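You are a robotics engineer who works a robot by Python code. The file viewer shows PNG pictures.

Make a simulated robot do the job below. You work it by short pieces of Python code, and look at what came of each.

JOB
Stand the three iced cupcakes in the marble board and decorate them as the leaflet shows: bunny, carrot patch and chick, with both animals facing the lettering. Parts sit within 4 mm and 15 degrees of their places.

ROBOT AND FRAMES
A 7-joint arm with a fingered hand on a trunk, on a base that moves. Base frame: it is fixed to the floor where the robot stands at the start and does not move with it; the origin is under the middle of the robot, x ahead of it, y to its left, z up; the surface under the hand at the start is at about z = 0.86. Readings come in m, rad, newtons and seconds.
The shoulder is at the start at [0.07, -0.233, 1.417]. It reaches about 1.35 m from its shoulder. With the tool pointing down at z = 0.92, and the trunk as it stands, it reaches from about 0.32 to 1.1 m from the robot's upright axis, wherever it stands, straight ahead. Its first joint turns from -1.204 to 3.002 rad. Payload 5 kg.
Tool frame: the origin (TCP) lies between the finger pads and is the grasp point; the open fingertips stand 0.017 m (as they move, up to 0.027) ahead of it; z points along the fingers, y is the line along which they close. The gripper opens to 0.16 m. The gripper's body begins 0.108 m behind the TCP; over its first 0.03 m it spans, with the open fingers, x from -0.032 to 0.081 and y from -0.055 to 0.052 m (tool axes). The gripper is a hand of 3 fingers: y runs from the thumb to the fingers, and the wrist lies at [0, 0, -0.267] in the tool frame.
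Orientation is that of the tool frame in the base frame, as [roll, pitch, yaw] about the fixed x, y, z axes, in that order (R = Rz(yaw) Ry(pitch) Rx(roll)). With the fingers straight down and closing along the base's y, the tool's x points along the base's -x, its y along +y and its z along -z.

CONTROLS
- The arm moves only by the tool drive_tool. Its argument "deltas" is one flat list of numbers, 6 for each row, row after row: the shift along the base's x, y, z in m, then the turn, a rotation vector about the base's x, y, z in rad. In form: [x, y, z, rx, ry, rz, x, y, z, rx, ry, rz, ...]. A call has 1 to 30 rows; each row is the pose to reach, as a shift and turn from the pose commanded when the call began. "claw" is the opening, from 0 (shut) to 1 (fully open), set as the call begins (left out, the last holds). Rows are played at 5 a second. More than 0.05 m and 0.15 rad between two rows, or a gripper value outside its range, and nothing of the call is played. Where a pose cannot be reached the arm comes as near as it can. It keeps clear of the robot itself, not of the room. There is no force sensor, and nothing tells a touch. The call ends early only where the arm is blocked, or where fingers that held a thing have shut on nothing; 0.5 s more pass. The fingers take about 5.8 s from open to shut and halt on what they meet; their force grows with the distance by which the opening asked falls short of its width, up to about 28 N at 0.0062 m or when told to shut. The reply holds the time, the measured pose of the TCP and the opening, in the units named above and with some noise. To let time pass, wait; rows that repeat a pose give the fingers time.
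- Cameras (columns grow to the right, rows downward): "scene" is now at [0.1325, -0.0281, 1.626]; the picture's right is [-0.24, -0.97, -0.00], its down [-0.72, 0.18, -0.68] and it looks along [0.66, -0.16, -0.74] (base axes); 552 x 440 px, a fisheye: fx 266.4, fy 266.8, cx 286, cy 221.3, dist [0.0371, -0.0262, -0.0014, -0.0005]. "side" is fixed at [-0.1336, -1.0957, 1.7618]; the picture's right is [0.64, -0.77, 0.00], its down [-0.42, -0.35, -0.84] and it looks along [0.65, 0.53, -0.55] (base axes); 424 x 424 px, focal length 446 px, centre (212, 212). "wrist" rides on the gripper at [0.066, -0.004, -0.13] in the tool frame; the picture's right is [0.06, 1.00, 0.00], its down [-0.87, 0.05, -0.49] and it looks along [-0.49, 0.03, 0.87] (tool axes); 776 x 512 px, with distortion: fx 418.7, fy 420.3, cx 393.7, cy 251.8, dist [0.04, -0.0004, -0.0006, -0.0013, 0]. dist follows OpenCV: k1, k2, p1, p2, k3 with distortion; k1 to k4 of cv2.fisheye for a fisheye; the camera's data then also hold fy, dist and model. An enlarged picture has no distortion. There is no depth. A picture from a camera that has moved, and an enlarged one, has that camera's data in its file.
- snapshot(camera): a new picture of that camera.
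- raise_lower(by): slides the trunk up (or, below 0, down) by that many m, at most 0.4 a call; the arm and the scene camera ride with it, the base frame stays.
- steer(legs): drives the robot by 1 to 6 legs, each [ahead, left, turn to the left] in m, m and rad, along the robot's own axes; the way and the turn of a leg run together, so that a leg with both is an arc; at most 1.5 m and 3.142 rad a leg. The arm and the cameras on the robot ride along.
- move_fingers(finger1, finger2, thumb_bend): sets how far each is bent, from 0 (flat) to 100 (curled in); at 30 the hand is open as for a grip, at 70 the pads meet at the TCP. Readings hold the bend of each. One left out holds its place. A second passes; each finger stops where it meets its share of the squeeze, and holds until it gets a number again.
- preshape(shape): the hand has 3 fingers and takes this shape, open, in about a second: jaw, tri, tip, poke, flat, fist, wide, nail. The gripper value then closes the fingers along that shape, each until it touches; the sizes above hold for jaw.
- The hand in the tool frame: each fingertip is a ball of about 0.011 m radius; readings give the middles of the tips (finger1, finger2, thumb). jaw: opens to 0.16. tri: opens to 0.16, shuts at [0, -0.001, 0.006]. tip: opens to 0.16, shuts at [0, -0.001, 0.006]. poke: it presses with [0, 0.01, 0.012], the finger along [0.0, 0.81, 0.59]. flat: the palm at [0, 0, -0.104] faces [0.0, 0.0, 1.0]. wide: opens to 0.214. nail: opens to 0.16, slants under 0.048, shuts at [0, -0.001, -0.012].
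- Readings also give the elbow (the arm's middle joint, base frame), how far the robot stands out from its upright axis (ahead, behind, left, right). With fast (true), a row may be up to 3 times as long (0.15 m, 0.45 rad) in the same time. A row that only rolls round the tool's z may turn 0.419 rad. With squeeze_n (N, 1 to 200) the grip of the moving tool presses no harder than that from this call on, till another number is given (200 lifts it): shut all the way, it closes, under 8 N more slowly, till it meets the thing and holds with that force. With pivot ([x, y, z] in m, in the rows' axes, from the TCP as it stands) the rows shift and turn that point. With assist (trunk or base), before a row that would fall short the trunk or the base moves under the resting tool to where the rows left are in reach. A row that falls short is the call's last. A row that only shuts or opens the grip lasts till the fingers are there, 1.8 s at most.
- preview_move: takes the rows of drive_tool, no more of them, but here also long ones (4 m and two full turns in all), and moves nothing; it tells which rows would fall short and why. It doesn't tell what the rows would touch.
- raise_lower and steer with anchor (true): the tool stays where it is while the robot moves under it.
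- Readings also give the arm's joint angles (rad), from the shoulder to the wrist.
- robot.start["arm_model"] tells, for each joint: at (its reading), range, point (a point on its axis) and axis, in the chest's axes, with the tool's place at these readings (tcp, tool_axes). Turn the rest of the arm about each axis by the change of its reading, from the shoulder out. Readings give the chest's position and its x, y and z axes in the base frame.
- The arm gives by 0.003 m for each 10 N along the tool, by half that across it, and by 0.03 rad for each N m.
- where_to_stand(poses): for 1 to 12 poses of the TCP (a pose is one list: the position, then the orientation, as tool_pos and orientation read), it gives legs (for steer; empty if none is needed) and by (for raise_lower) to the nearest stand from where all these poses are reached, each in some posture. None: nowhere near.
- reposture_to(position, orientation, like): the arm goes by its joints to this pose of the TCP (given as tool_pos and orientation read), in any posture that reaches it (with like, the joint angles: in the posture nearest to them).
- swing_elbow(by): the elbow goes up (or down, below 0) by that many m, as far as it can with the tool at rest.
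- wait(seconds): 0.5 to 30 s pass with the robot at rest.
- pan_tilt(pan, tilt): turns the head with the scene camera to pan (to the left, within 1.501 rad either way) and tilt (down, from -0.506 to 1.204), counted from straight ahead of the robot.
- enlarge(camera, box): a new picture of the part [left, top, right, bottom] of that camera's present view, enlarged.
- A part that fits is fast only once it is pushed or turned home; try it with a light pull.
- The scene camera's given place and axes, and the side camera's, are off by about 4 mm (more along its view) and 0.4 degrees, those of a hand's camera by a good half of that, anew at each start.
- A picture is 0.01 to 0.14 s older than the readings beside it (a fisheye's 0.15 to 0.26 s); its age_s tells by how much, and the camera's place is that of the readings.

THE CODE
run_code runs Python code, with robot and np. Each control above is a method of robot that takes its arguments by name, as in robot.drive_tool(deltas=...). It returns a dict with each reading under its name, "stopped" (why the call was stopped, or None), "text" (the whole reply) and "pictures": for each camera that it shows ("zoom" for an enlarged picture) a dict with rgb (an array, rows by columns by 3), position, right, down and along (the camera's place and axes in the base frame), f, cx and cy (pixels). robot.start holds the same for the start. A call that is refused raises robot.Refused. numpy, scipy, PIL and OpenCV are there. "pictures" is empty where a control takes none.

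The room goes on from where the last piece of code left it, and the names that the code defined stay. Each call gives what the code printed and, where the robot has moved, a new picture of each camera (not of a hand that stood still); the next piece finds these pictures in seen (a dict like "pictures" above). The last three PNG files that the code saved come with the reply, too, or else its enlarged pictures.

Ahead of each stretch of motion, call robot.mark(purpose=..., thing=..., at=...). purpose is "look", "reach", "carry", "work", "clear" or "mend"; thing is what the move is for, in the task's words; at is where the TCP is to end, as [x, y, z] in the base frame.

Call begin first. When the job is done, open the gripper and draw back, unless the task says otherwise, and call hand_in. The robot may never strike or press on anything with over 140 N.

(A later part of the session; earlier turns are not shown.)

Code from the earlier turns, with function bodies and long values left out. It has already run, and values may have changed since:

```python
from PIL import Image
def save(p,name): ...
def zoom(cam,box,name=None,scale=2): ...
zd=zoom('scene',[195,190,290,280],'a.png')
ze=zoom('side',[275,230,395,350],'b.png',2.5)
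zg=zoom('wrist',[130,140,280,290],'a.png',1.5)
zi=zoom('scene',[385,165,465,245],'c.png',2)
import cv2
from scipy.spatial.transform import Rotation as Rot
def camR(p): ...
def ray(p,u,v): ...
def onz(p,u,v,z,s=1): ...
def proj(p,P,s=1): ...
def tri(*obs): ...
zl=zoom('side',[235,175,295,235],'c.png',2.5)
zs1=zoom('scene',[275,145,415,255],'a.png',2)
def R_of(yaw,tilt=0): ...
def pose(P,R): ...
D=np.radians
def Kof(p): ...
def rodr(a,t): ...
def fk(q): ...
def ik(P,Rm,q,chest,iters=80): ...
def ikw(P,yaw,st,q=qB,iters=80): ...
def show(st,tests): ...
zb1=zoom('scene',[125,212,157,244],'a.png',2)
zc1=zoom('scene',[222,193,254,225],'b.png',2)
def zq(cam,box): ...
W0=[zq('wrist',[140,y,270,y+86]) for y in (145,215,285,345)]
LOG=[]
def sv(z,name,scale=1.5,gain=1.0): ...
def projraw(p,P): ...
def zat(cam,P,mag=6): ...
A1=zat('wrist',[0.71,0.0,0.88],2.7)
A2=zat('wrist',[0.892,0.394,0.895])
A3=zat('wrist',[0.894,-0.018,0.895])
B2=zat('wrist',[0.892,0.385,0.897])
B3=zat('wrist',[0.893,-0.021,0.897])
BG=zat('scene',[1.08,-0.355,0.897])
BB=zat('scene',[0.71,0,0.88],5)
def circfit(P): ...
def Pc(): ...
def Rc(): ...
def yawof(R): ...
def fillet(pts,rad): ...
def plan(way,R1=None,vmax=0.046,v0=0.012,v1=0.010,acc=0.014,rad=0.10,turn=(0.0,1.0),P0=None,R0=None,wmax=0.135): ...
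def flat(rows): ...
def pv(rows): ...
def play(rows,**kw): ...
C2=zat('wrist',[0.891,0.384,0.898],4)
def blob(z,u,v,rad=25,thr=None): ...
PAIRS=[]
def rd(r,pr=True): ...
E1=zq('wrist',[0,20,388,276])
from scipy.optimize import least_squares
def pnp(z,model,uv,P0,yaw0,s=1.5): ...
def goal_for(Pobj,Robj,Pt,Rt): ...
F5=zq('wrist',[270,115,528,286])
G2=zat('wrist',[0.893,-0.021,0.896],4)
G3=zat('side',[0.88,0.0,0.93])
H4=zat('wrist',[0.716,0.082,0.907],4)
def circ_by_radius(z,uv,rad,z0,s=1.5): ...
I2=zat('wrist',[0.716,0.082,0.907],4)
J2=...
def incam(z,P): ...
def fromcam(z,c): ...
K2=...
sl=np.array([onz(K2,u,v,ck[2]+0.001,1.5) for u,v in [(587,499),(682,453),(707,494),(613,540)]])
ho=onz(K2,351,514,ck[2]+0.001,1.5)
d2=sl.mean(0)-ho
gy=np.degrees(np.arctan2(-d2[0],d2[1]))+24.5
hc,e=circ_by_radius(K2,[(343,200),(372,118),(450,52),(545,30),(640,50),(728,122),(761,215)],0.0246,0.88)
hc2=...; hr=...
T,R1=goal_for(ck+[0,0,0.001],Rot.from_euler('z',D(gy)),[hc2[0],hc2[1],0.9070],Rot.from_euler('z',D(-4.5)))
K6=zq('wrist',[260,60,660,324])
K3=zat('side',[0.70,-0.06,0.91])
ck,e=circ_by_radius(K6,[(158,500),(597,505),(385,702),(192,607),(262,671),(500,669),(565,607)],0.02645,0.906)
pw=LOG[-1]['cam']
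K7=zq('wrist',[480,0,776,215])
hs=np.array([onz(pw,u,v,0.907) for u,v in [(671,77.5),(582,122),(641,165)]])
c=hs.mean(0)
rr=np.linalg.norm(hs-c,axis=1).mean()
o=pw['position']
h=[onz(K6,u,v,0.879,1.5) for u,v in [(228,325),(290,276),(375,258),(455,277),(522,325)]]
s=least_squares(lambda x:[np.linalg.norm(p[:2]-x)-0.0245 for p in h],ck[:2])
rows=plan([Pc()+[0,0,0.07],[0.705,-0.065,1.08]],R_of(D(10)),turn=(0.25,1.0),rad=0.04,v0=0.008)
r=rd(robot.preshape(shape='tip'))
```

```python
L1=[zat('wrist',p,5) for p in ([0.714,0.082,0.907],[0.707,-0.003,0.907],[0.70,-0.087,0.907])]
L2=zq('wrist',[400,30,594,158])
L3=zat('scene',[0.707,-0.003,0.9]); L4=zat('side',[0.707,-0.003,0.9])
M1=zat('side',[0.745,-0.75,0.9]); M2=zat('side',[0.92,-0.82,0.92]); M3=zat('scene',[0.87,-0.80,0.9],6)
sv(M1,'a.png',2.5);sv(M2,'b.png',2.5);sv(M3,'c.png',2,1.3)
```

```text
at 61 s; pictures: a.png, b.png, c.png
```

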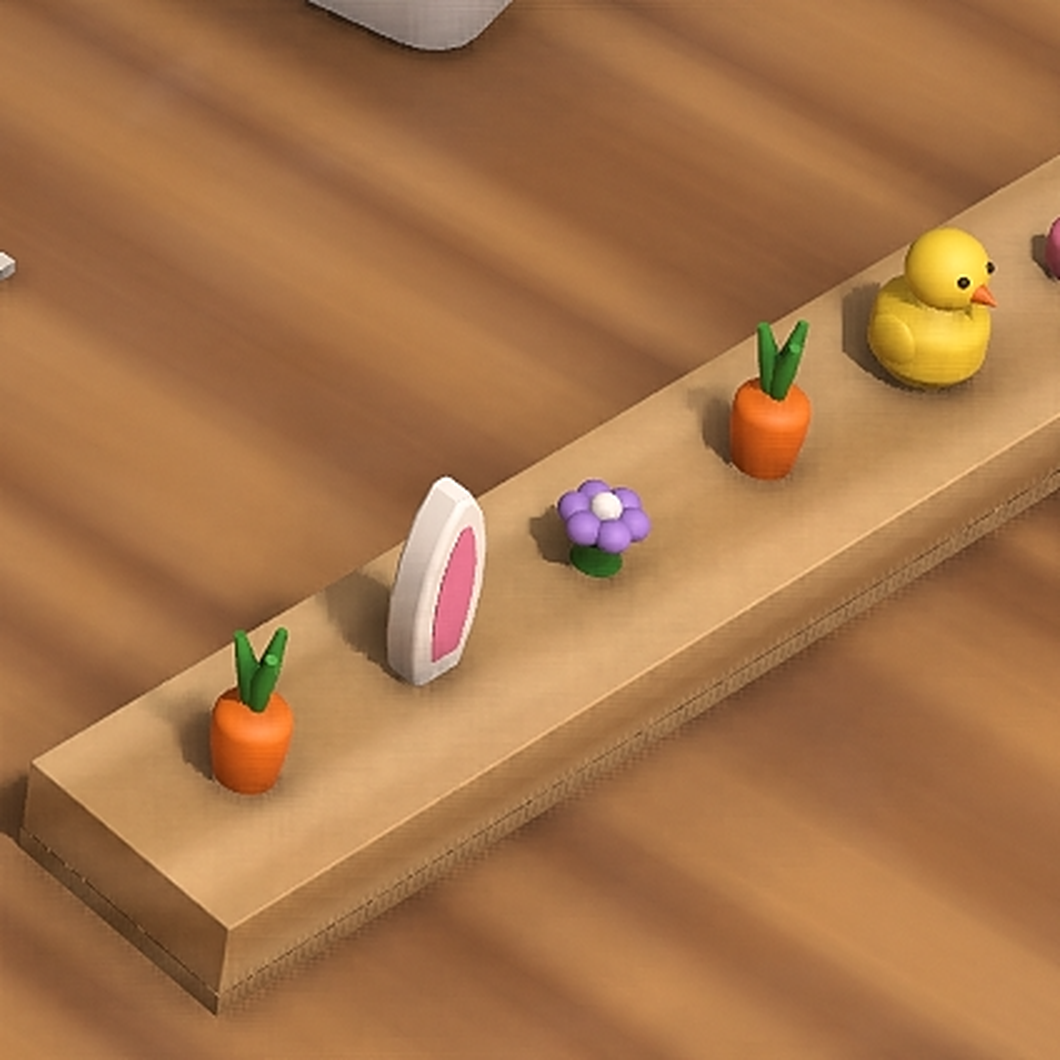

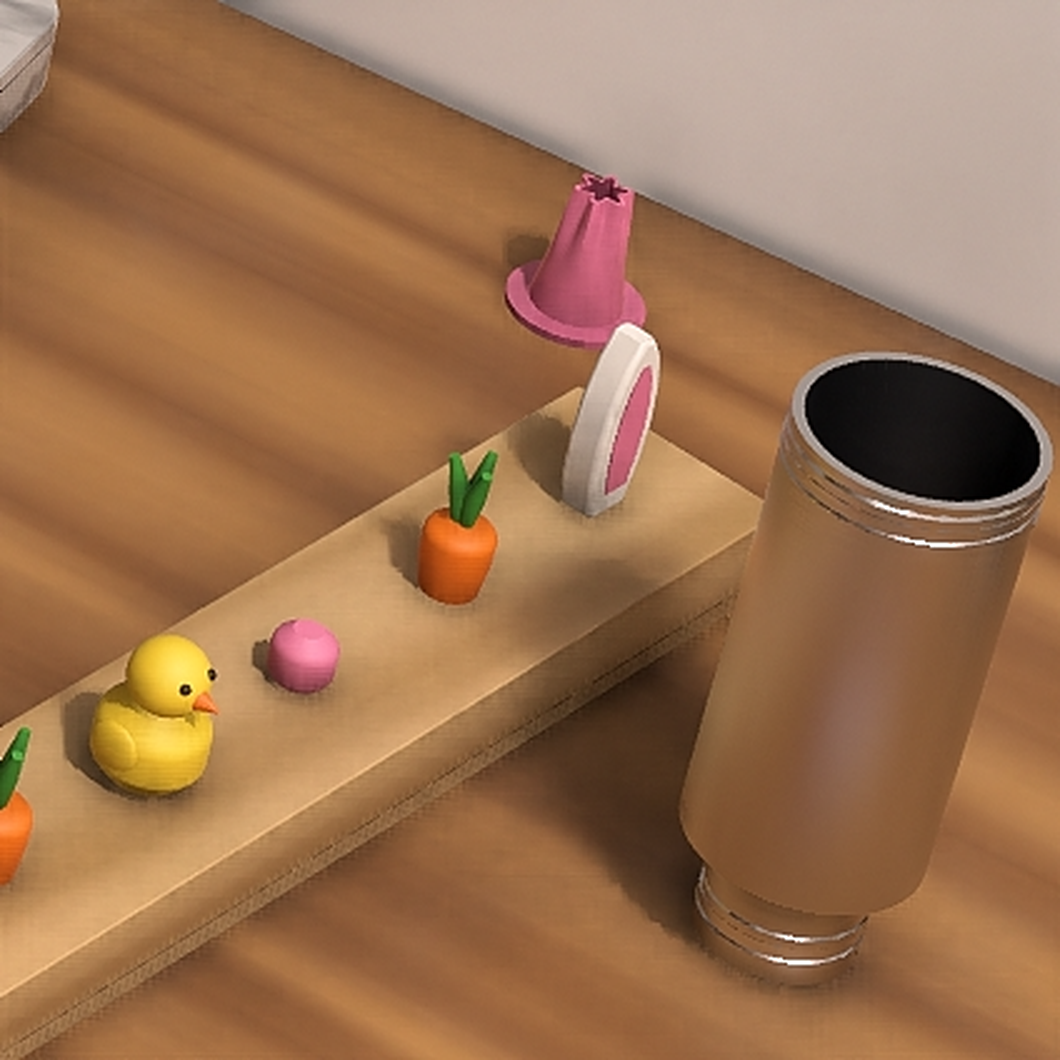

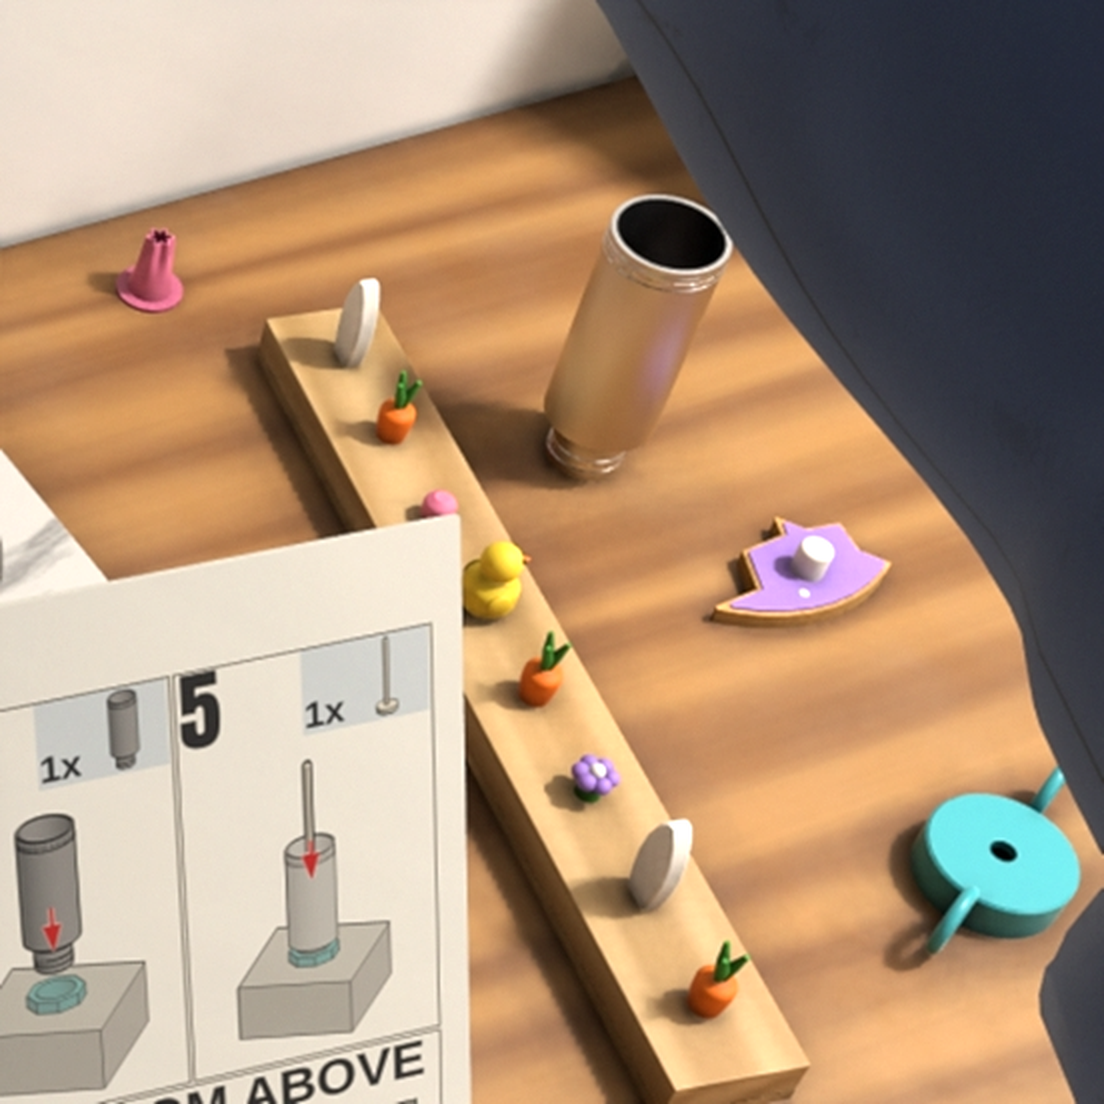

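```python
def camname(z):
    if np.linalg.norm(np.array(z['position'])-[-0.1336,-1.0957,1.7618])<0.01: return 'side'
    return 'scene' if z['position'][2]>1.55 else 'wrist'
OBS={
'flower':[(ze,429,567,2.5),(zg,549,660,1.5),(zi,380,507,2),(M1,606,506,2.5),(M3,599,770,2),(W0[1],353,322,1)],
'rackNR':[(M1,229,929,2.5),(zg,508,87,1.5),(zi,541,762,2),(M3,809,1067,2)],
'rackNL':[(M1,32,763,2.5),(zg,763,161,1.5),(zi,408,760,2),(M3,674,1090,2)],
'rackNRb':[(M1,217,1015,2.5),(zg,550,54,1.5),(zi,519,799,2)],
'rackFL':[(M2,579,386,2.5),(M3,266,319,2),(W0[3],380,419,1)],
'ear1':[(M1,452,486,2.5),(zg,515,551,1.5),(zi,450,533,2),(M3,681,823,2)],
'ear2':[(M2,633,331,2.5),(M3,370,282,2)],
'nose':[(M2,306,627,2.5),(M3,441,497,2),(W0[2],296,430,1)],
'chickeye':[(M2,185,690,2.5),(W0[2],244,296,1)],
'chickhead':[(M2,169,676,2.5),(M3,502,561,2),(W0[2],283,307,1)],
'barrel':[(M2,922,429,2.5),(M3,670,235,2)],
'nozzle':[(M2,604,189,2.5),(M3,161,236,2)],
'eyeL0':[(A2,598,378,1.5),(B2,667.5,360.5,1.5),(C2,712,395,1.5),(zb1,500,519,2)],
'eyeR0':[(A2,467,404.5,1.5),(B2,505.5,400,1.5),(C2,482.5,422,1.5),(zb1,586,481,2)],
'ch0':[(A3,508,314,1.5),(B3,515,265,1.5),(G2,678,257,1.5),(zc1,597,552,2),(BB,530,78,2),(G3,480,542,2)],
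'ch1':[(A3,654,407,1.5),(B3,712.5,412.5,1.5),(G2,706,555,1.5),(zc1,506,526,2),(BB,472,57,2),(G3,467,504,2)],
'ch2':[(A3,490,443,1.5),(B3,510.5,469,1.5),(G2,419,437,1.5),(zc1,594,481,2),(BB,523,25,2),(G3,541,515,2)],
'H':[(A1,801,312,1.5),(E1,937,255,1.5),(BB,404,644,2),(zd,354,801,2),(K3,101,398,2)],
'Rf':[(A1,361,183,1.5),(E1,193,315,1.5),(BB,743,621,2),(zd,740,779,2),(K3,308,565,2),(K6,390,32,1.5)],
'gslot0':[(J2,712,337,1.5),(BG,483,517,2),(zl,519,383,2.5)],
'ghole0':[(J2,401,360,1.5),(BG,549,517,2),(zl,600,432,2.5)],
'syrTR':[(zs1,1021,258,2),(zl,839,611,2.5),(M3,459,516,2)],
}
for nm,P in (('eyeL',[0.7145,0.0915,0.9075]),('eyeR',[0.713,0.0725,0.9075])):
    OBS[nm]=[]
    for z,rad,dP in ((F5,45,[0.002,0,0]),(H4,22,[0.001,0.003,0]),(I2,25,[0.001,0.003,0]),(L1[0],22,[0.002,0,0])):
        OBS[nm].append((z,*blob(z,*proj(z,np.array(P)+dP),rad),1))
OBS['eyeL'].append((K3,118.5,227,2));OBS['eyeR'].append((K3,154,249.5,2))
def bundle(OBS,pr=True):
    names=list(OBS); keys={}; ob=[]
    for i,n in enumerate(names):
        for z,u,v,s in OBS[n]:
            k=tuple(np.round(z['position'],4)); keys.setdefault(k,len(keys))
            ob.append((i,keys[k],['wrist','scene','side'].index(camname(z)),z,(u+.5)/s-.5,(v+.5)/s-.5))
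    nk=len(keys); X0=np.array([tri(*OBS[n])[0] for n in names])
    I=np.array([o[0] for o in ob]);Kk=np.array([o[1] for o in ob]);C=np.array([o[2] for o in ob])
    Rs=np.array([camR(o[3]) for o in ob]);Ri=np.linalg.inv(Rs);Ps=np.array([o[3]['position'] for o in ob]);xy=np.array([[(o[4]-o[3]['cx'])/o[3]['f'],(o[5]-o[3]['cy'])/o[3]['f']] for o in ob]);F=np.array([o[3]['f'] for o in ob])
    mv=(C!=2)[:,None]
    def f(x):
        b=x[:18].reshape(3,6)*1e-3;n=x[18:18+6*nk].reshape(nk,6)*1e-3;X=X0+x[18+6*nk:].reshape(-1,3)*1e-3
        q=np.einsum('nij,nj->ni',Ri,X[I]-Ps)-b[C,:3]-n[Kk,:3]*mv
        q=q-np.cross(b[C,3:]+n[Kk,3:]*mv,q)
        e=(q[:,:2]/q[:,2:]-xy)*F[:,None]/0.8
        return np.r_[e.ravel(),(b/np.array([[.0025]*3+[.004]*3,[.004,.004,.008]+[.007]*3,[.004,.004,.008]+[.007]*3])).ravel(),(n/np.array([.0007]*3+[.001]*3)).ravel()]
    o=least_squares(f,np.zeros(18+6*nk+3*len(names)),loss='soft_l1',f_scale=2)
    b=o.x[:18].reshape(3,6);n=o.x[18:18+6*nk].reshape(nk,6);X=X0+o.x[18+6*nk:].reshape(-1,3)*1e-3
    sd=np.sqrt(np.diag(np.linalg.inv(o.jac.T@o.jac)))[:18].reshape(3,6)
    e=o.fun[:2*len(ob)].reshape(-1,2)*0.8
    if pr:
        print('bias',b,'sd',sd,sep='\n');print('noise',n.std(0))
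        for i,nm in enumerate(names): print(nm,X[i],np.round(np.linalg.norm(e[I==i],axis=1),1))
    return dict(zip(['wrist','scene','side'],b*1e-3)),dict(zip(names,X))
BIAS,PTS=bundle(OBS)
Rct=Rot.concatenate([R.inv()*cR for P,R,cp,cR in PAIRS]).mean()
print('wrist bias in tool',Rct.apply(BIAS['wrist'][:3]),Rct.apply(BIAS['wrist'][3:]))
OFF=np.array([R.inv().apply(cp-P) for P,R,cp,cR in PAIRS]); print(OFF.mean(0),OFF.std(0))
```

```text
bias
[[ 1.2945 -2.4372 -4.1248 -0.278   1.0075 -0.2334]
 [ 2.3675  0.4638 10.274  -5.7666 -0.5097 -3.9155]
 [ 1.3582  2.428  -0.6166  1.8344  0.217  -6.1907]]
sd
[[0.5776 1.3429 2.4221 1.6898 1.6007 1.2813]
 [1.6672 2.2373 2.1863 2.1238 1.6838 1.2906]
 [2.1264 2.9107 2.3535 1.8962 1.2588 1.5894]]
noise [0.296  0.2518 0.2211 0.2175 0.2443 0.2138]
flower [ 0.7688 -0.7569  0.8953] [0.  1.  0.5 0.2 0.3 0.7]
rackNR [ 0.6462 -0.7511  0.8804] [0.3 0.7 0.7 0.7]
rackNL [ 0.6582 -0.7034  0.8804] [0.3 0.3 0.3 1. ]
rackNRb [ 0.6458 -0.7514  0.8594] [0.1 0.1 0.2]
rackFL [ 1.0262 -0.7963  0.8805] [0.4 0.5 0.2]
ear1 [ 0.7245 -0.745   0.9249] [0.2 0.4 0.3 1.1]
ear2 [ 0.9912 -0.8129  0.9252] [0. 0.]
nose [ 0.9025 -0.7902  0.8942] [0.3 0.7 0.2]
chickeye [ 0.8526 -0.7856  0.9093] [0.2 0.1]
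chickhead [ 0.8579 -0.7803  0.906 ] [0.1 0.6 0.2]
barrel [ 0.9189 -0.8846  0.9834] [0.3 0.5]
nozzle [ 1.0796 -0.7772  0.8914] [0.1 0.2]
eyeL0 [0.8843 0.3955 0.8982] [0.1 0.  0.2 0.5]
eyeR0 [0.8925 0.3784 0.8982] [0.3 0.1 0.1 0.5]
ch0 [ 0.877  -0.0265  0.8974] [0.4 0.3 0.4 0.6 0.2 0.4]
ch1 [ 0.8914 -0.0061  0.8975] [0.1 0.1 0.1 0.4 0.2 0.3]
ch2 [ 0.9019 -0.029   0.8975] [0.3 0.2 0.2 0.4 0.2 0.2]
H [0.6761 0.0589 0.8802] [0.2 0.5 0.9 0.3 1. ]
Rf [ 0.6569 -0.0557  0.8798] [0.1 0.5 0.3 1.1 0.9 0. ]
gslot0 [ 1.0945 -0.3395  0.8986] [0.  0.4 0.4]
ghole0 [ 1.0885 -0.3638  0.8988] [0.  0.4 0.3]
syrTR [ 0.7499 -0.611   1.1231] [0.3 0.1 0.3]
eyeL [0.7148 0.0933 0.9093] [0.1 0.3 0.1 0.2 0.2]
eyeR [0.7131 0.0743 0.9092] [0.  0.3 0.1 0.2 0.3]
wrist bias in tool [ 0.0042  0.001  -0.0024] [-0.0008 -0.0002 -0.0007]
[ 0.0651 -0.0045 -0.1291] [0.0009 0.0008 0.0007]
at 61 s; pictures: none, as the robot has not moved
```

```python
def fix(z):
    if z.get('fixed'): return z
    z=dict(z); b=BIAS[camname(z)]; R=Rot.from_matrix(camR(z))
    z['raw']=dict(position=z['position'],right=z['right'],down=z['down'],along=z['along'])
    z['position']=np.array(z['position'])+R.apply(b[:3]); M=(R*Rot.from_rotvec(b[3:])).as_matrix()
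    z['right'],z['down'],z['along']=M.T; z['fixed']=True; return z
OFFM=OFF.mean(0)
def Rc(): return Rot.from_matrix(camR(LOG[-1]['cam']))*Rct.inv()
def Pc(): return np.array(LOG[-1]['cam']['position'])-Rc().apply(OFFM)
def Z(cam,P,mag=6):
    p=fix(robot.snapshot(camera=cam)['pictures'][cam]); h,w=p['rgb'].shape[:2]
    u,v=projraw(p,P); bw,bh=w/mag,h/mag
    u=np.clip(u,bw/2,w-bw/2);v=np.clip(v,bh/2,h-bh/2)
    z=fix(zq(cam,[u-bw/2,v-bh/2,u+bw/2,v+bh/2])); z['P']=Pc(); z['R']=Rc(); z['rd']=LOG[-1]; return z
def totool(P): return Rc().inv().apply(np.array(P)-Pc())
def fromtool(p): return Pc()+Rc().apply(p)
from scipy.spatial import cKDTree
def quad(a,b,c,d,n=45):
    a,b,c,d=map(np.array,(a,b,c,d)); s,t=np.meshgrid(np.linspace(0,1,n),np.linspace(0,1,n)); s=s.reshape(-1,1);t=t.reshape(-1,1)
    return (a*(1-s)+b*s)*(1-t)+(d*(1-s)+c*s)*t
def cyl(c,r,z0,z1): return np.array([[c[0]+r*np.cos(a),c[1]+r*np.sin(a),z] for a in np.linspace(0,6.283,36) for z in np.linspace(z0,z1,30)])
OB={'syr':quad([0.837,-0.198,1.125],[0.75,-0.612,1.125],[0.598,-0.58,0.862],[0.686,-0.167,0.862]),
    'cupl':quad([1.14,0.45,1.125],[1.088,0.02,1.125],[0.937,0.04,0.862],[0.99,0.468,0.862]),
    'plunger':cyl([0.891,0.05],0.004,0.86,1.003),'barrel':cyl([0.9189,-0.8846],0.0255,0.875,0.984)}
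KD={k:cKDTree(v) for k,v in OB.items()}
def handsph(w,part=0.0):
    y=w/2+0.011; S=[]
    for x,sg in ((0.015,1),(-0.015,1),(0,-1)):
        ch=np.array([[y,0.006],[y+0.021,-0.013],[0.5*y+0.041,-0.055],[0.037,-0.108]])
        for a,b in zip(ch[:-1],ch[1:]):
            for t in np.linspace(0,1,5): p=a+(b-a)*t; S.append([x,sg*p[0],p[1],0.014])
    for y_ in (-0.025,0,0.025): S.append([0,y_,-0.135,0.036])
    S+= [[0.066,-0.004,-0.14,0.022],[-0.036,0,-0.155,0.02],[0,0,-0.2,0.04],[0,0,-0.267,0.048],[0,0,-0.35,0.06]]
    if part: S+=[[0,0,part,0.004],[0,0,part/2,0.012]]
    return np.array(S)
def clear(rows,w=0.03,part=0.0,P0=None,R0=None):
    P0=Pc() if P0 is None else P0; R0=Rc() if R0 is None else R0
    rows=np.vstack([np.zeros(6),rows]); t=np.linspace(0,len(rows)-1,4*len(rows)); rr=np.array([np.interp(t,np.arange(len(rows)),rows[:,k]) for k in range(6)]).T
    out={k:9 for k in KD}
    for ti,w_ in zip(t,rr):
        S=handsph(w(ti) if callable(w) else w,part)
        C=(Rot.from_rotvec(w_[3:])*R0).apply(S[:,:3])+P0+w_[:3]
        for k in KD: out[k]=min(out[k],(KD[k].query(C)[0]-S[:,3]).min())
    print('clearance',{k:round(float(v),3) for k,v in out.items()}); return min(out.values())
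EAR1=np.array([0.7245,-0.745,0.8804]); RU=(PTS['ear2']-PTS['ear1'])/6; RU[2]=0; RY=np.degrees(np.arctan2(RU[1],RU[0])); print(RU,RY)
SLOT={n:EAR1+RU*i for n,i in dict(car1=-1,ear1=0,flower=1,car2=2,chick=3,nose=4,car3=5,ear2=6).items()}
R1=R_of(D(180+RY))
rows=plan([[0.76,-0.09,1.19],[0.80,-0.40,1.19],[0.76,-0.745,1.18],EAR1+[0,0,0.16],EAR1+[0,0,0.085]],R1,rad=0.09,turn=(0.03,0.85))
pv(rows); clear(rows,lambda t:max(0.03,0.16-t*0.0055))
```

```text
[ 0.0445 -0.0113  0.    ] -14.29273230146252
27 rows: every row is in reach
clearance {'syr': 0.04, 'cupl': 0.292, 'plunger': 0.181, 'barrel': 0.172}
at 61 s; pictures: scene, wrist, side
```

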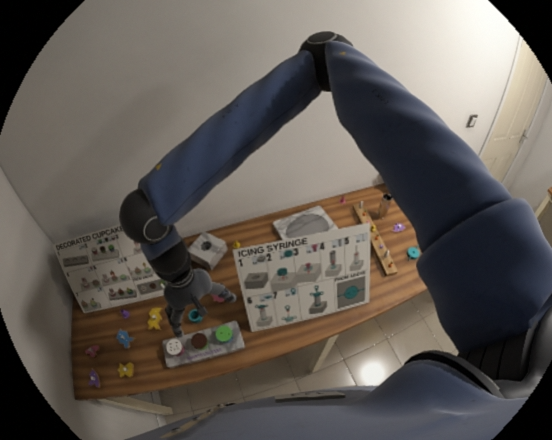

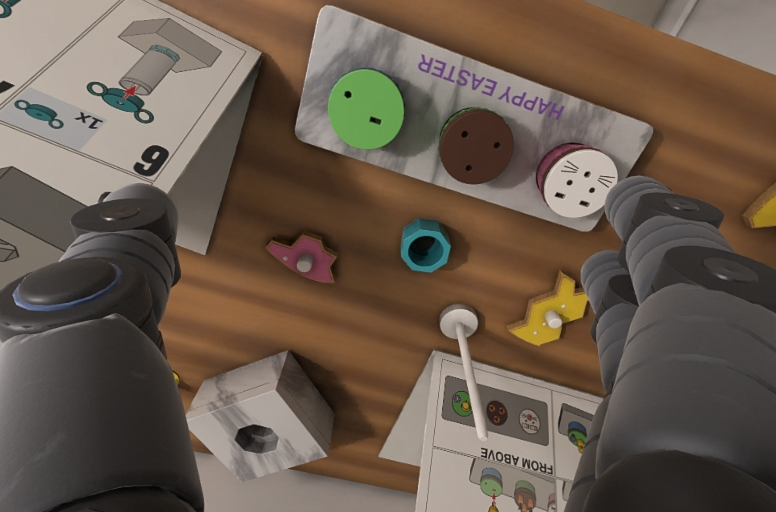

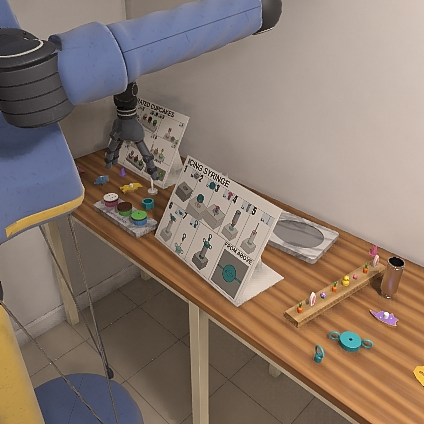

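```python
robot.mark(purpose='reach',thing='bunny ear',at=list(map(float,EAR1+[0,0,0.03])))
r=play(rows,claw=0.14); print(r['text'])
N1=Z('wrist',fromtool([0,0,0.02]),2.5); sv(N1,'a.png',1.5,1.2)
N2=Z('side',fromtool([0,0,0.0]),4); sv(N2,'b.png',2,1.2)
N3=Z('scene',fromtool([0,0,0.0]),6); sv(N3,'c.png',1.6,1.4)
```

```text
stopped None t 67.0 pos [ 0.721  -0.7474  0.9649] ori [ 3.138  0.001 -0.25 ] w 0.0212
   q [ 1.766  1.218 -2.243  1.913 -1.091 -0.105 -2.454] elbow [ 0.3785 -0.8915  1.5307] base [0.25, -0.0922, -0.206] chest [0.2512, -0.1035, 1.5111]
   tips [[0.0144, 0.0215, 0.0066], [-0.0154, 0.0211, 0.006], [0.0003, -0.0233, 0.0052]] bend [65.0, 65.0, 65.0]
t: 67.0
tool_pos: [0.721, -0.7474, 0.9649]
orientation: [3.138, 0.001, -0.25]
grip_width: 0.0212
shape: tip
bend: [65.0, 65.0, 65.0]
fingertips: [[0.0144, 0.0215, 0.0066], [-0.0154, 0.0211, 0.006], [0.0003, -0.0233, 0.0052]]
joint angles: [1.766, 1.218, -2.243, 1.913, -1.091, -0.105, -2.454]
elbow: [0.3785, -0.8915, 1.5307]
joints allow a turn about the tool's z of: [5.411, -0.524]
trunk travel left (down, up): [-0.907, 0.033]
robot x, y, heading: [0.25, -0.0922, -0.206]
stands out: [0.69, 0.28, 0.28, 0.854]
chest position: [0.2512, -0.1035, 1.5111]
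chest axes: [[0.9778, -0.2096, -0.0032], [0.2096, 0.9778, 0.0062], [0.0019, -0.0067, 1.0]]
head pan, tilt: [-0.237, 0.826]
at 67 s; pictures: scene, wrist, side, a.png, b.png, c.png
```

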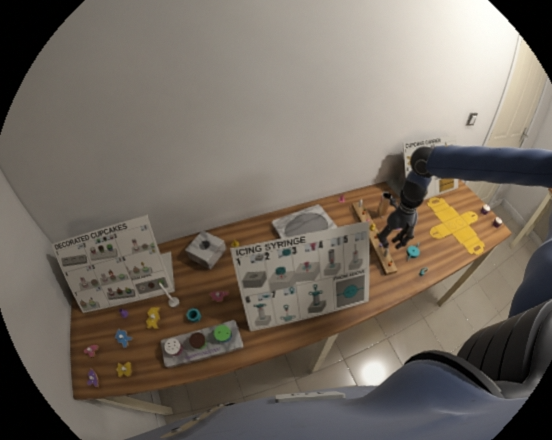

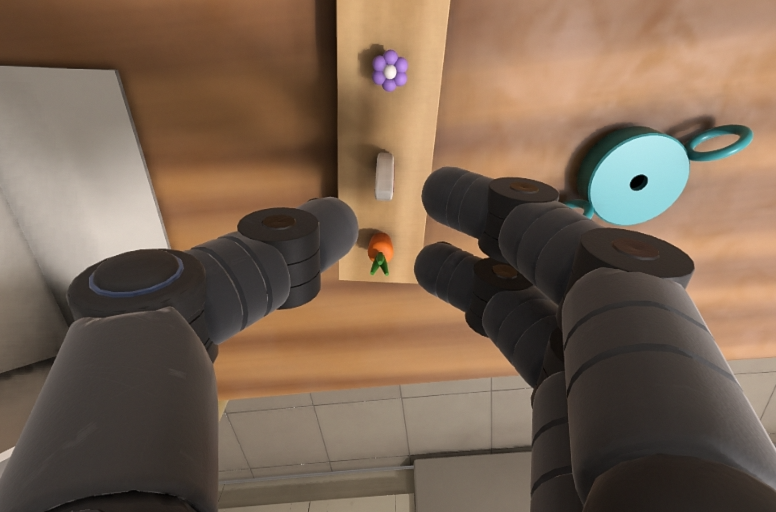

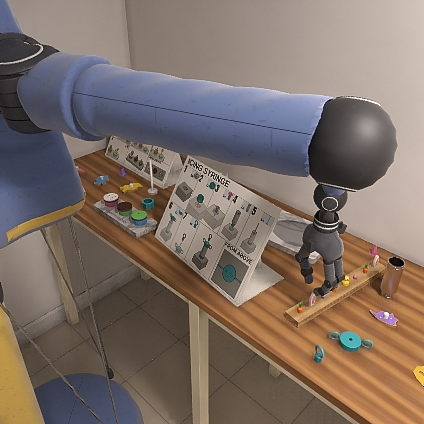

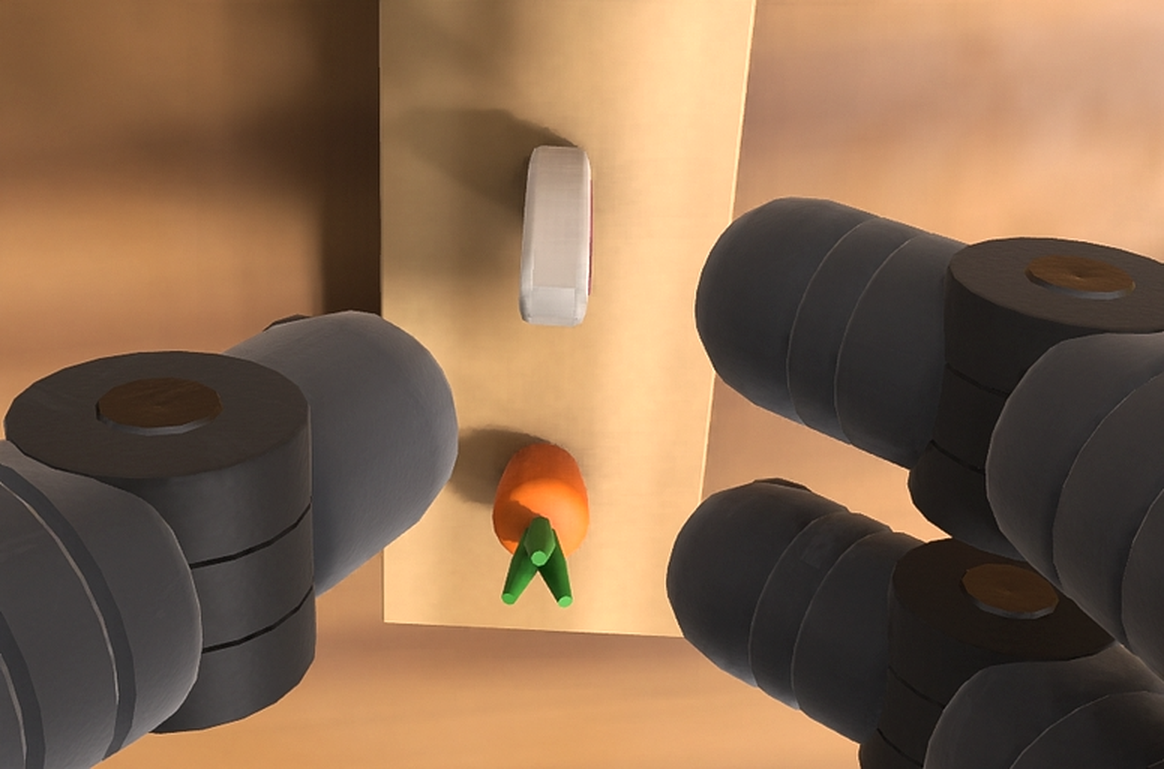

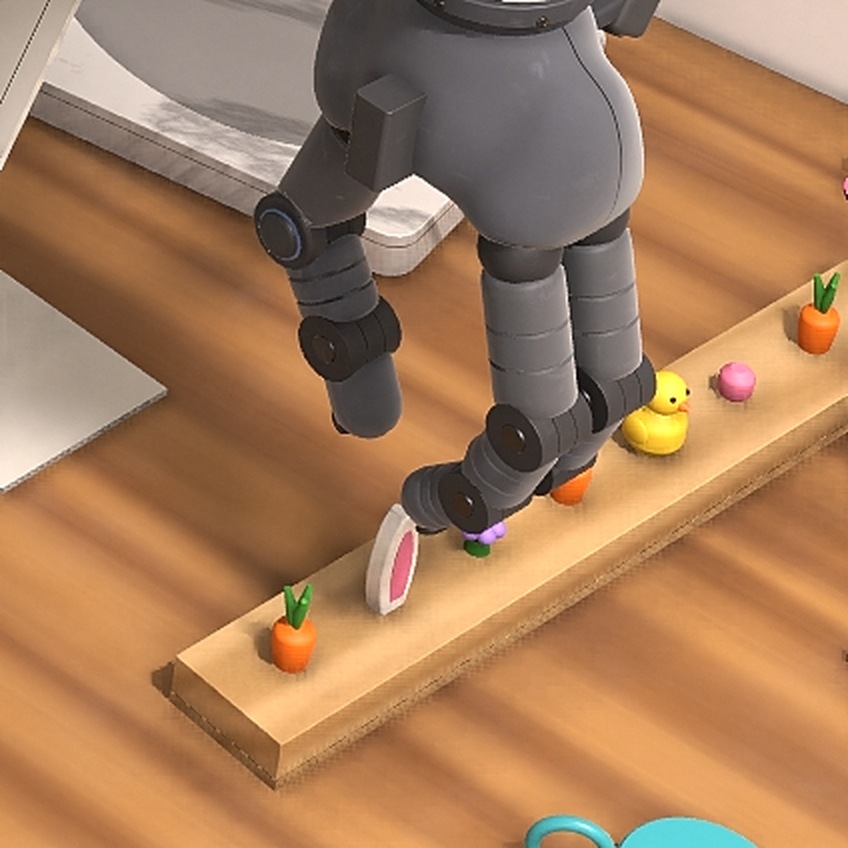

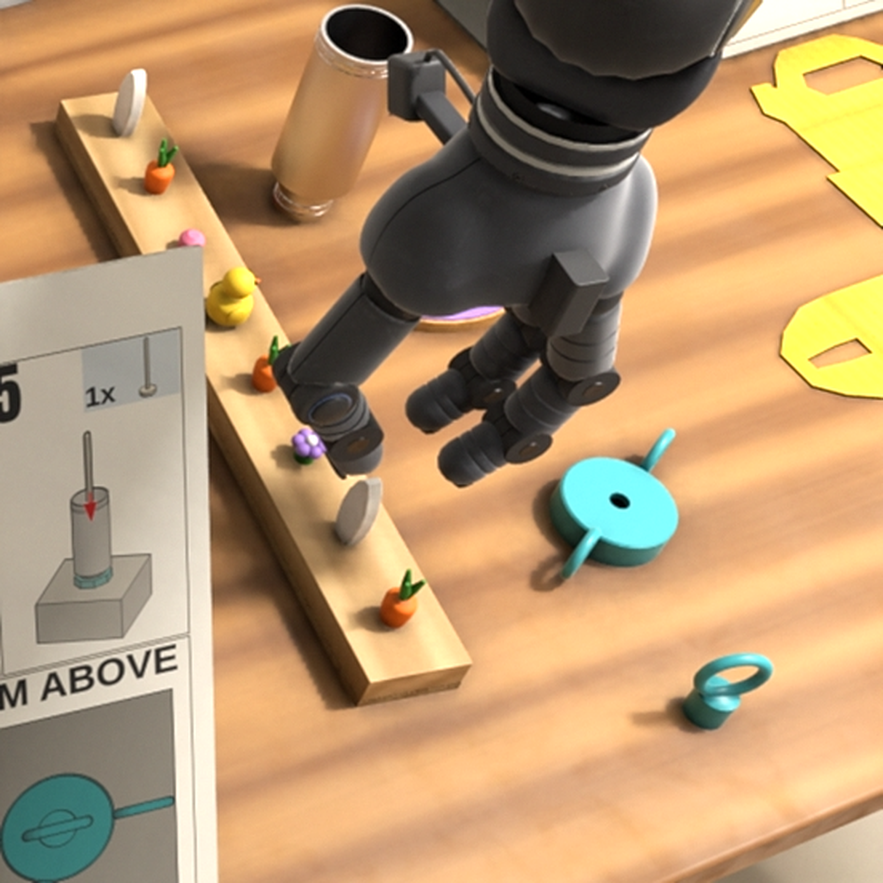

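```python
def uv0(u,v,s): return (u+.5)/s-.5,(v+.5)/s-.5
def cone(z,uv,s=1.5):
    d=np.array([ray(z,*uv0(u,v,s))[1] for u,v in uv]); a=np.linalg.lstsq(d,np.ones(len(d)),rcond=None)[0]
    ang=np.arccos(1/np.linalg.norm(a)); return a/np.linalg.norm(a),ang
for nm,uv,ex in (('th',[(350,311),(385,318),(425,347),(450,385),(458,425),(452,460),(425,505)],[0,-0.0228,0.005]),('f1',[(790,197),(755,208),(722,237),(700,277),(695,312),(702,350),(720,380)],[0.015,0.0215,0.006]),('f2',[(735,487),(705,500),(680,530),(666,580),(673,615),(688,642)],[-0.015,0.0215,0.006])):
    a,ang=cone(N1,uv); E_=fromtool(ex); dist=np.linalg.norm(E_-N1['position']); print(nm,totool(N1['position']+a*dist),'radius',dist*np.sin(ang))
print(Pc(),yawof(Rc()))
print('rack corner NL',onz(N1,384,622,0.8804,1.5),PTS['rackNL'])
print('ear top',onz(N1,552,303,0.9249,1.5),onz(N1,518,303,0.9249,1.5),onz(N1,587,305,0.9249,1.5))
a,b=onz(N1,520,240,0.915,1.5),onz(N1,590,244,0.915,1.5);print('thick',np.linalg.norm(a-b))
print('ear base edge',onz(N1,560,146,0.8804,1.5))
N4=Z('wrist',SLOT['flower']+[0,0,0.012],6); sv(N4,'a.png')
# overlay of the fingertip model on the side picture
def mark(z,pts,name,scale=2,gain=1.2,rads=None,lines=()):
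    im=cv2.resize(np.clip(np.asarray(z['rgb'])*float(gain),0,255).astype(np.uint8),None,fx=scale,fy=scale,interpolation=cv2.INTER_LANCZOS4)
    pp=lambda P:tuple(int(round(x*16)) for x in (proj(z,P)+.5)*scale-.5)
    for i,P in enumerate(pts):
        rr=2 if rads is None or not rads[i] else rads[i]/incam(z,P)[2]*z['f']*scale
        cv2.circle(im,pp(P),int(rr*16),(255,0,0) if rr==2 else (0,255,255),1,cv2.LINE_AA,4)
    for L in lines:
        for a,b in zip(L[:-1],L[1:]): cv2.line(im,pp(a),pp(b),(0,80,255),1,cv2.LINE_AA,4)
    Image.fromarray(im).save(name)
N5=Z('side',fromtool([0,0,0.02]),6)
mark(N5,[fromtool(p) for p in ([0,-0.0228,0.005],[0.015,0.0215,0.006],[-0.015,0.0215,0.006])]+[PTS['ear1'],EAR1],'b.png',2.5,1.4,[.011,.011,.011,0,0])
```

```text
th [ 0.0009 -0.023   0.0054] radius 0.01097632697254283
f1 [0.0153 0.0202 0.0063] radius 0.01042507749972235
f2 [-0.0146  0.0197  0.0065] radius 0.010031268392495102
[ 0.7253 -0.748   0.9636] 165.6290673160548
rack corner NL [ 0.6612 -0.7034  0.8804] [ 0.6582 -0.7034  0.8804]
ear top [ 0.7275 -0.7452  0.9249] [ 0.7282 -0.7414  0.9249] [ 0.7264 -0.7491  0.9249]
thick 0.008356527902606888
ear base edge [ 0.7326 -0.7467  0.8804]
at 67 s; pictures: a.png, b.png
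```

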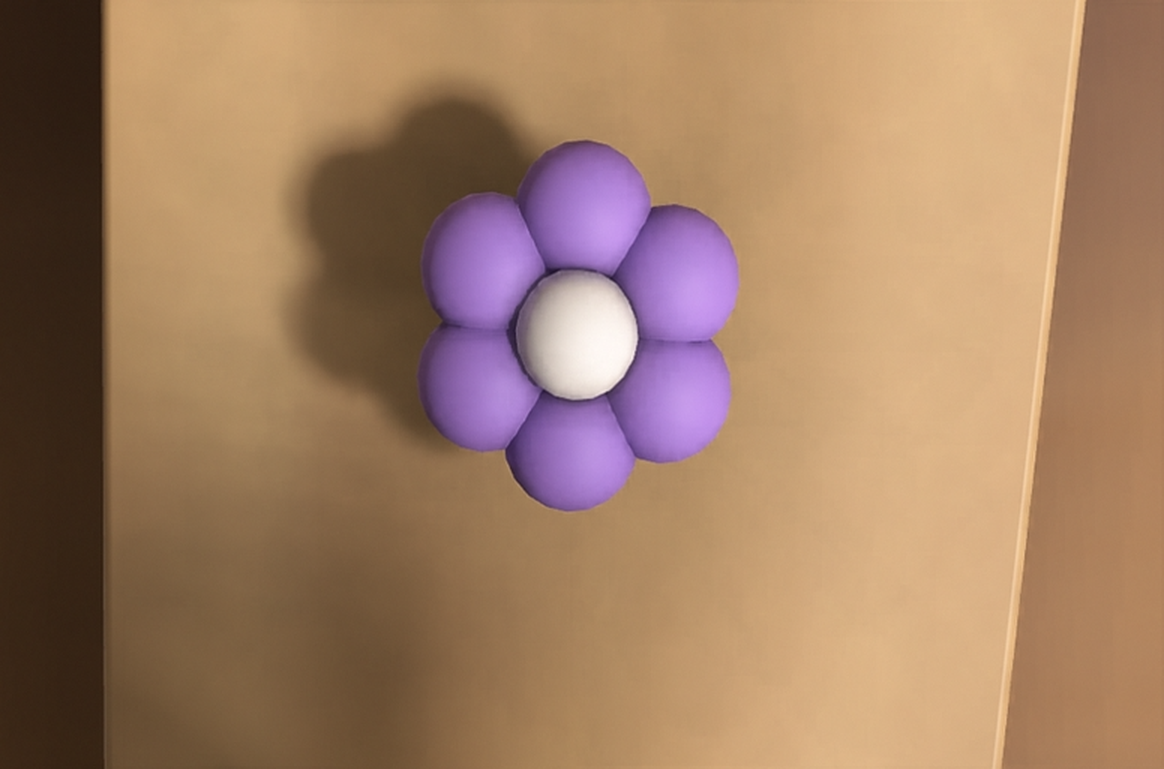

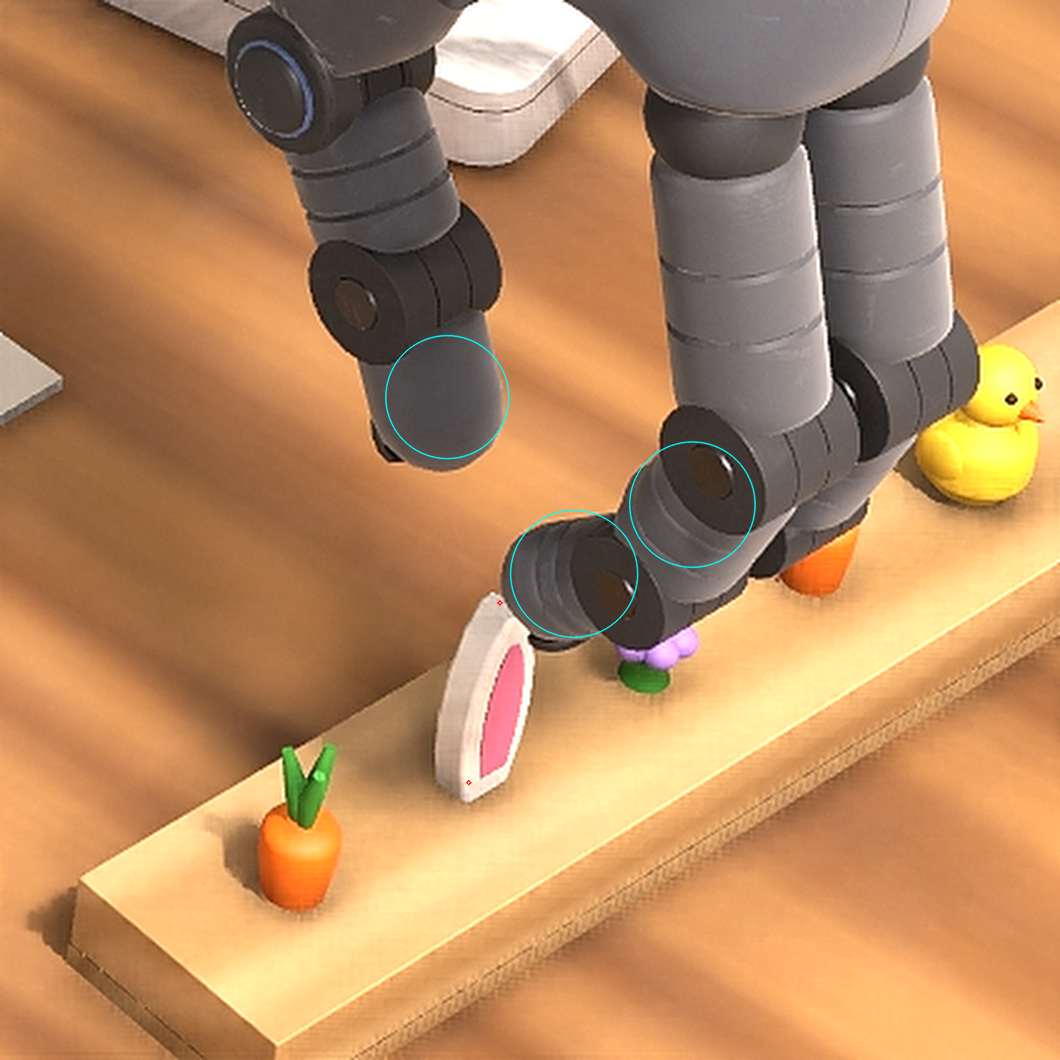

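```python
E_=np.array([0.7272,-0.7452,0.8804])
robot.mark(purpose='reach',thing='bunny ear',at=list(map(float,E_+[0,0,0.03])))
r=rd(robot.move_fingers(finger2=57)); print(r['fingertips'],r['bend'])
PIN1=np.array([0.0079,-0.0010,0.0057])
R1=R_of(D(180+RY-32))
T=E_+[0,0,0.025]-R1.apply(PIN1)
rows=plan([T+[0,0,0.035],T],R1,vmax=0.016,v0=0.008,v1=0.006,acc=0.005,turn=(0,0.4),rad=0.012)
pv(rows); clear(rows,0.03)
r=play(rows,squeeze_n=8)
O1=Z('wrist',fromtool([0.005,0,0.012]),2.5); 
mark(O1,[fromtool(p) for p in r['fingertips']]+[fromtool(PIN1+[0,0,-0.0195]),fromtool(PIN1+[0,0,0.025])],'a.png',1.5,1.2,[.0104,.0104,.011,0,0])
O2=Z('side',fromtool([0,0,0.01]),6); sv(O2,'b.png',2,1.3)
```

```text
stopped None t 68.8 pos [ 0.722  -0.7459  0.9646] ori [ 3.138  0.    -0.25 ] w 0.032
   q [ 1.765  1.22  -2.243  1.915 -1.089 -0.106 -2.454] elbow [ 0.3785 -0.8915  1.5307] base [0.25, -0.0921, -0.206] chest [0.2514, -0.103, 1.5111]
[[0.0144, 0.0215, 0.0066], [-0.0148, 0.037, 0.0063], [0.0003, -0.0233, 0.0052]] [65.0, 56.0, 65.0]
7 rows: every row is in reach
clearance {'syr': 0.076, 'cupl': 0.755, 'plunger': 0.741, 'barrel': 0.146}
stopped None t 70.6 pos [ 0.7205 -0.7394  0.913 ] ori [-3.137  0.003 -0.808] w 0.032
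   q [ 1.606  1.206 -2.157  1.873 -1.031 -0.147 -1.922] elbow [ 0.3866 -0.8841  1.5012] base [0.25, -0.0921, -0.206] chest [0.2528, -0.1016, 1.511]
   tips [[0.0144, 0.0215, 0.0066], [-0.0148, 0.037, 0.0063], [0.0003, -0.0233, 0.0052]] bend [65.0, 56.0, 65.0]
at 71 s; pictures: scene, wrist, side, a.png, b.png
```

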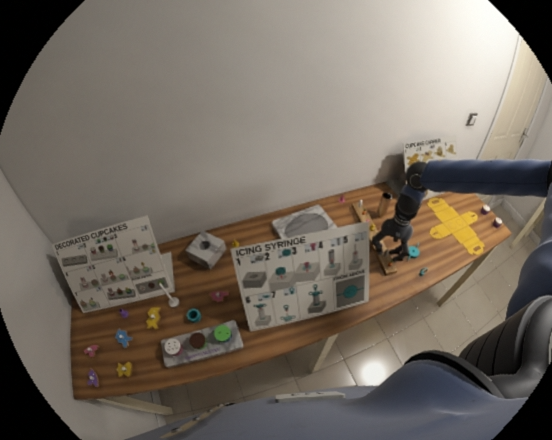

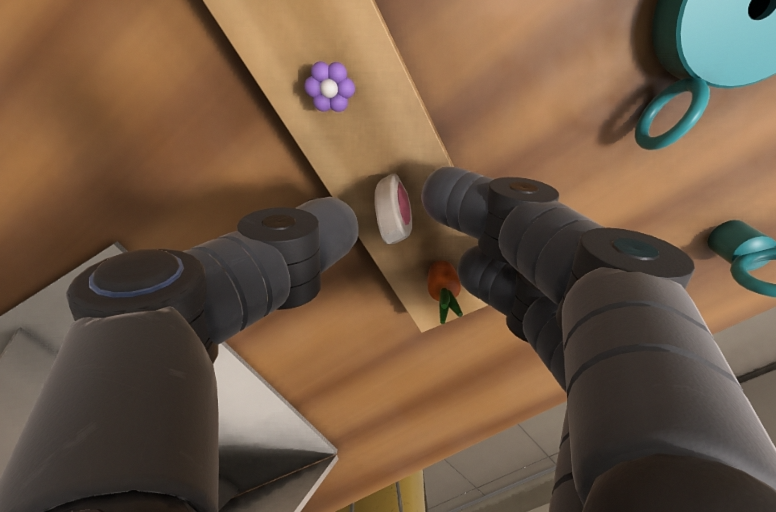

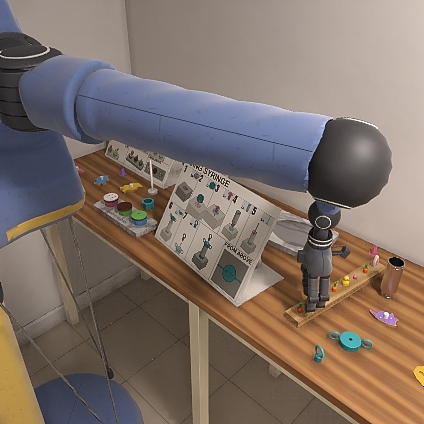

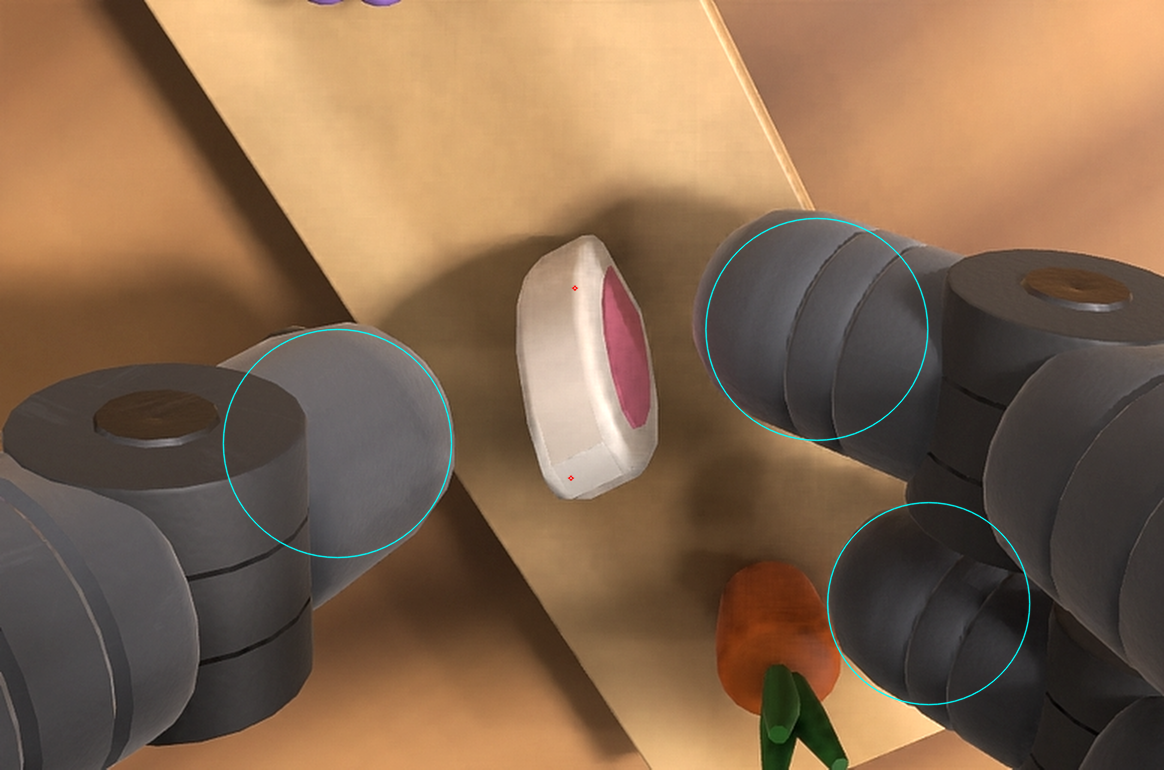

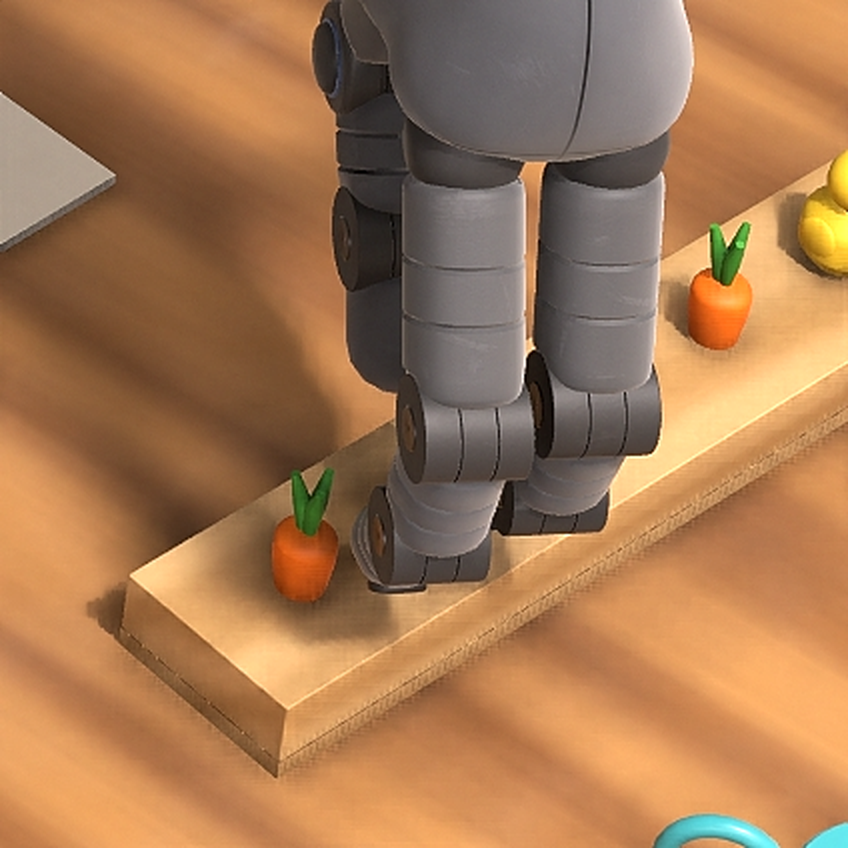

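```python
BOX=[300,150,480,269]
def ZB(box=None):
    z=fix(zq('wrist',BOX if box is None else box)); z['P']=Pc(); z['R']=Rc(); z['rd']=LOG[-1]; return z
O3=ZB(); sv(O3,'a.png',1.5,1.1)
O3f=Z('wrist',SLOT['flower']+[0,0,0.012],6); O3c=Z('wrist',[0.668,-0.715,0.88],5)
r=rd(robot.move_fingers(finger1=76,thumb_bend=76)); print(r['fingertips'],r['bend'])
O4=ZB(); sv(O4,'b.png',1.5,1.1)
```

```text
stopped None t 71.8 pos [ 0.7207 -0.7392  0.9133] ori [-3.135  0.002 -0.808] w 0.0117
   q [ 1.606  1.208 -2.155  1.873 -1.031 -0.148 -1.923] elbow [ 0.3866 -0.8841  1.5012] base [0.25, -0.0921, -0.206] chest [0.2527, -0.1016, 1.511]
[[0.0151, 0.0132, 0.0028], [-0.0148, 0.037, 0.0063], [-0.0001, -0.0094, 0.0015]] [70.0, 56.0, 69.0]
at 72 s; pictures: scene, wrist, side, a.png, b.png
```

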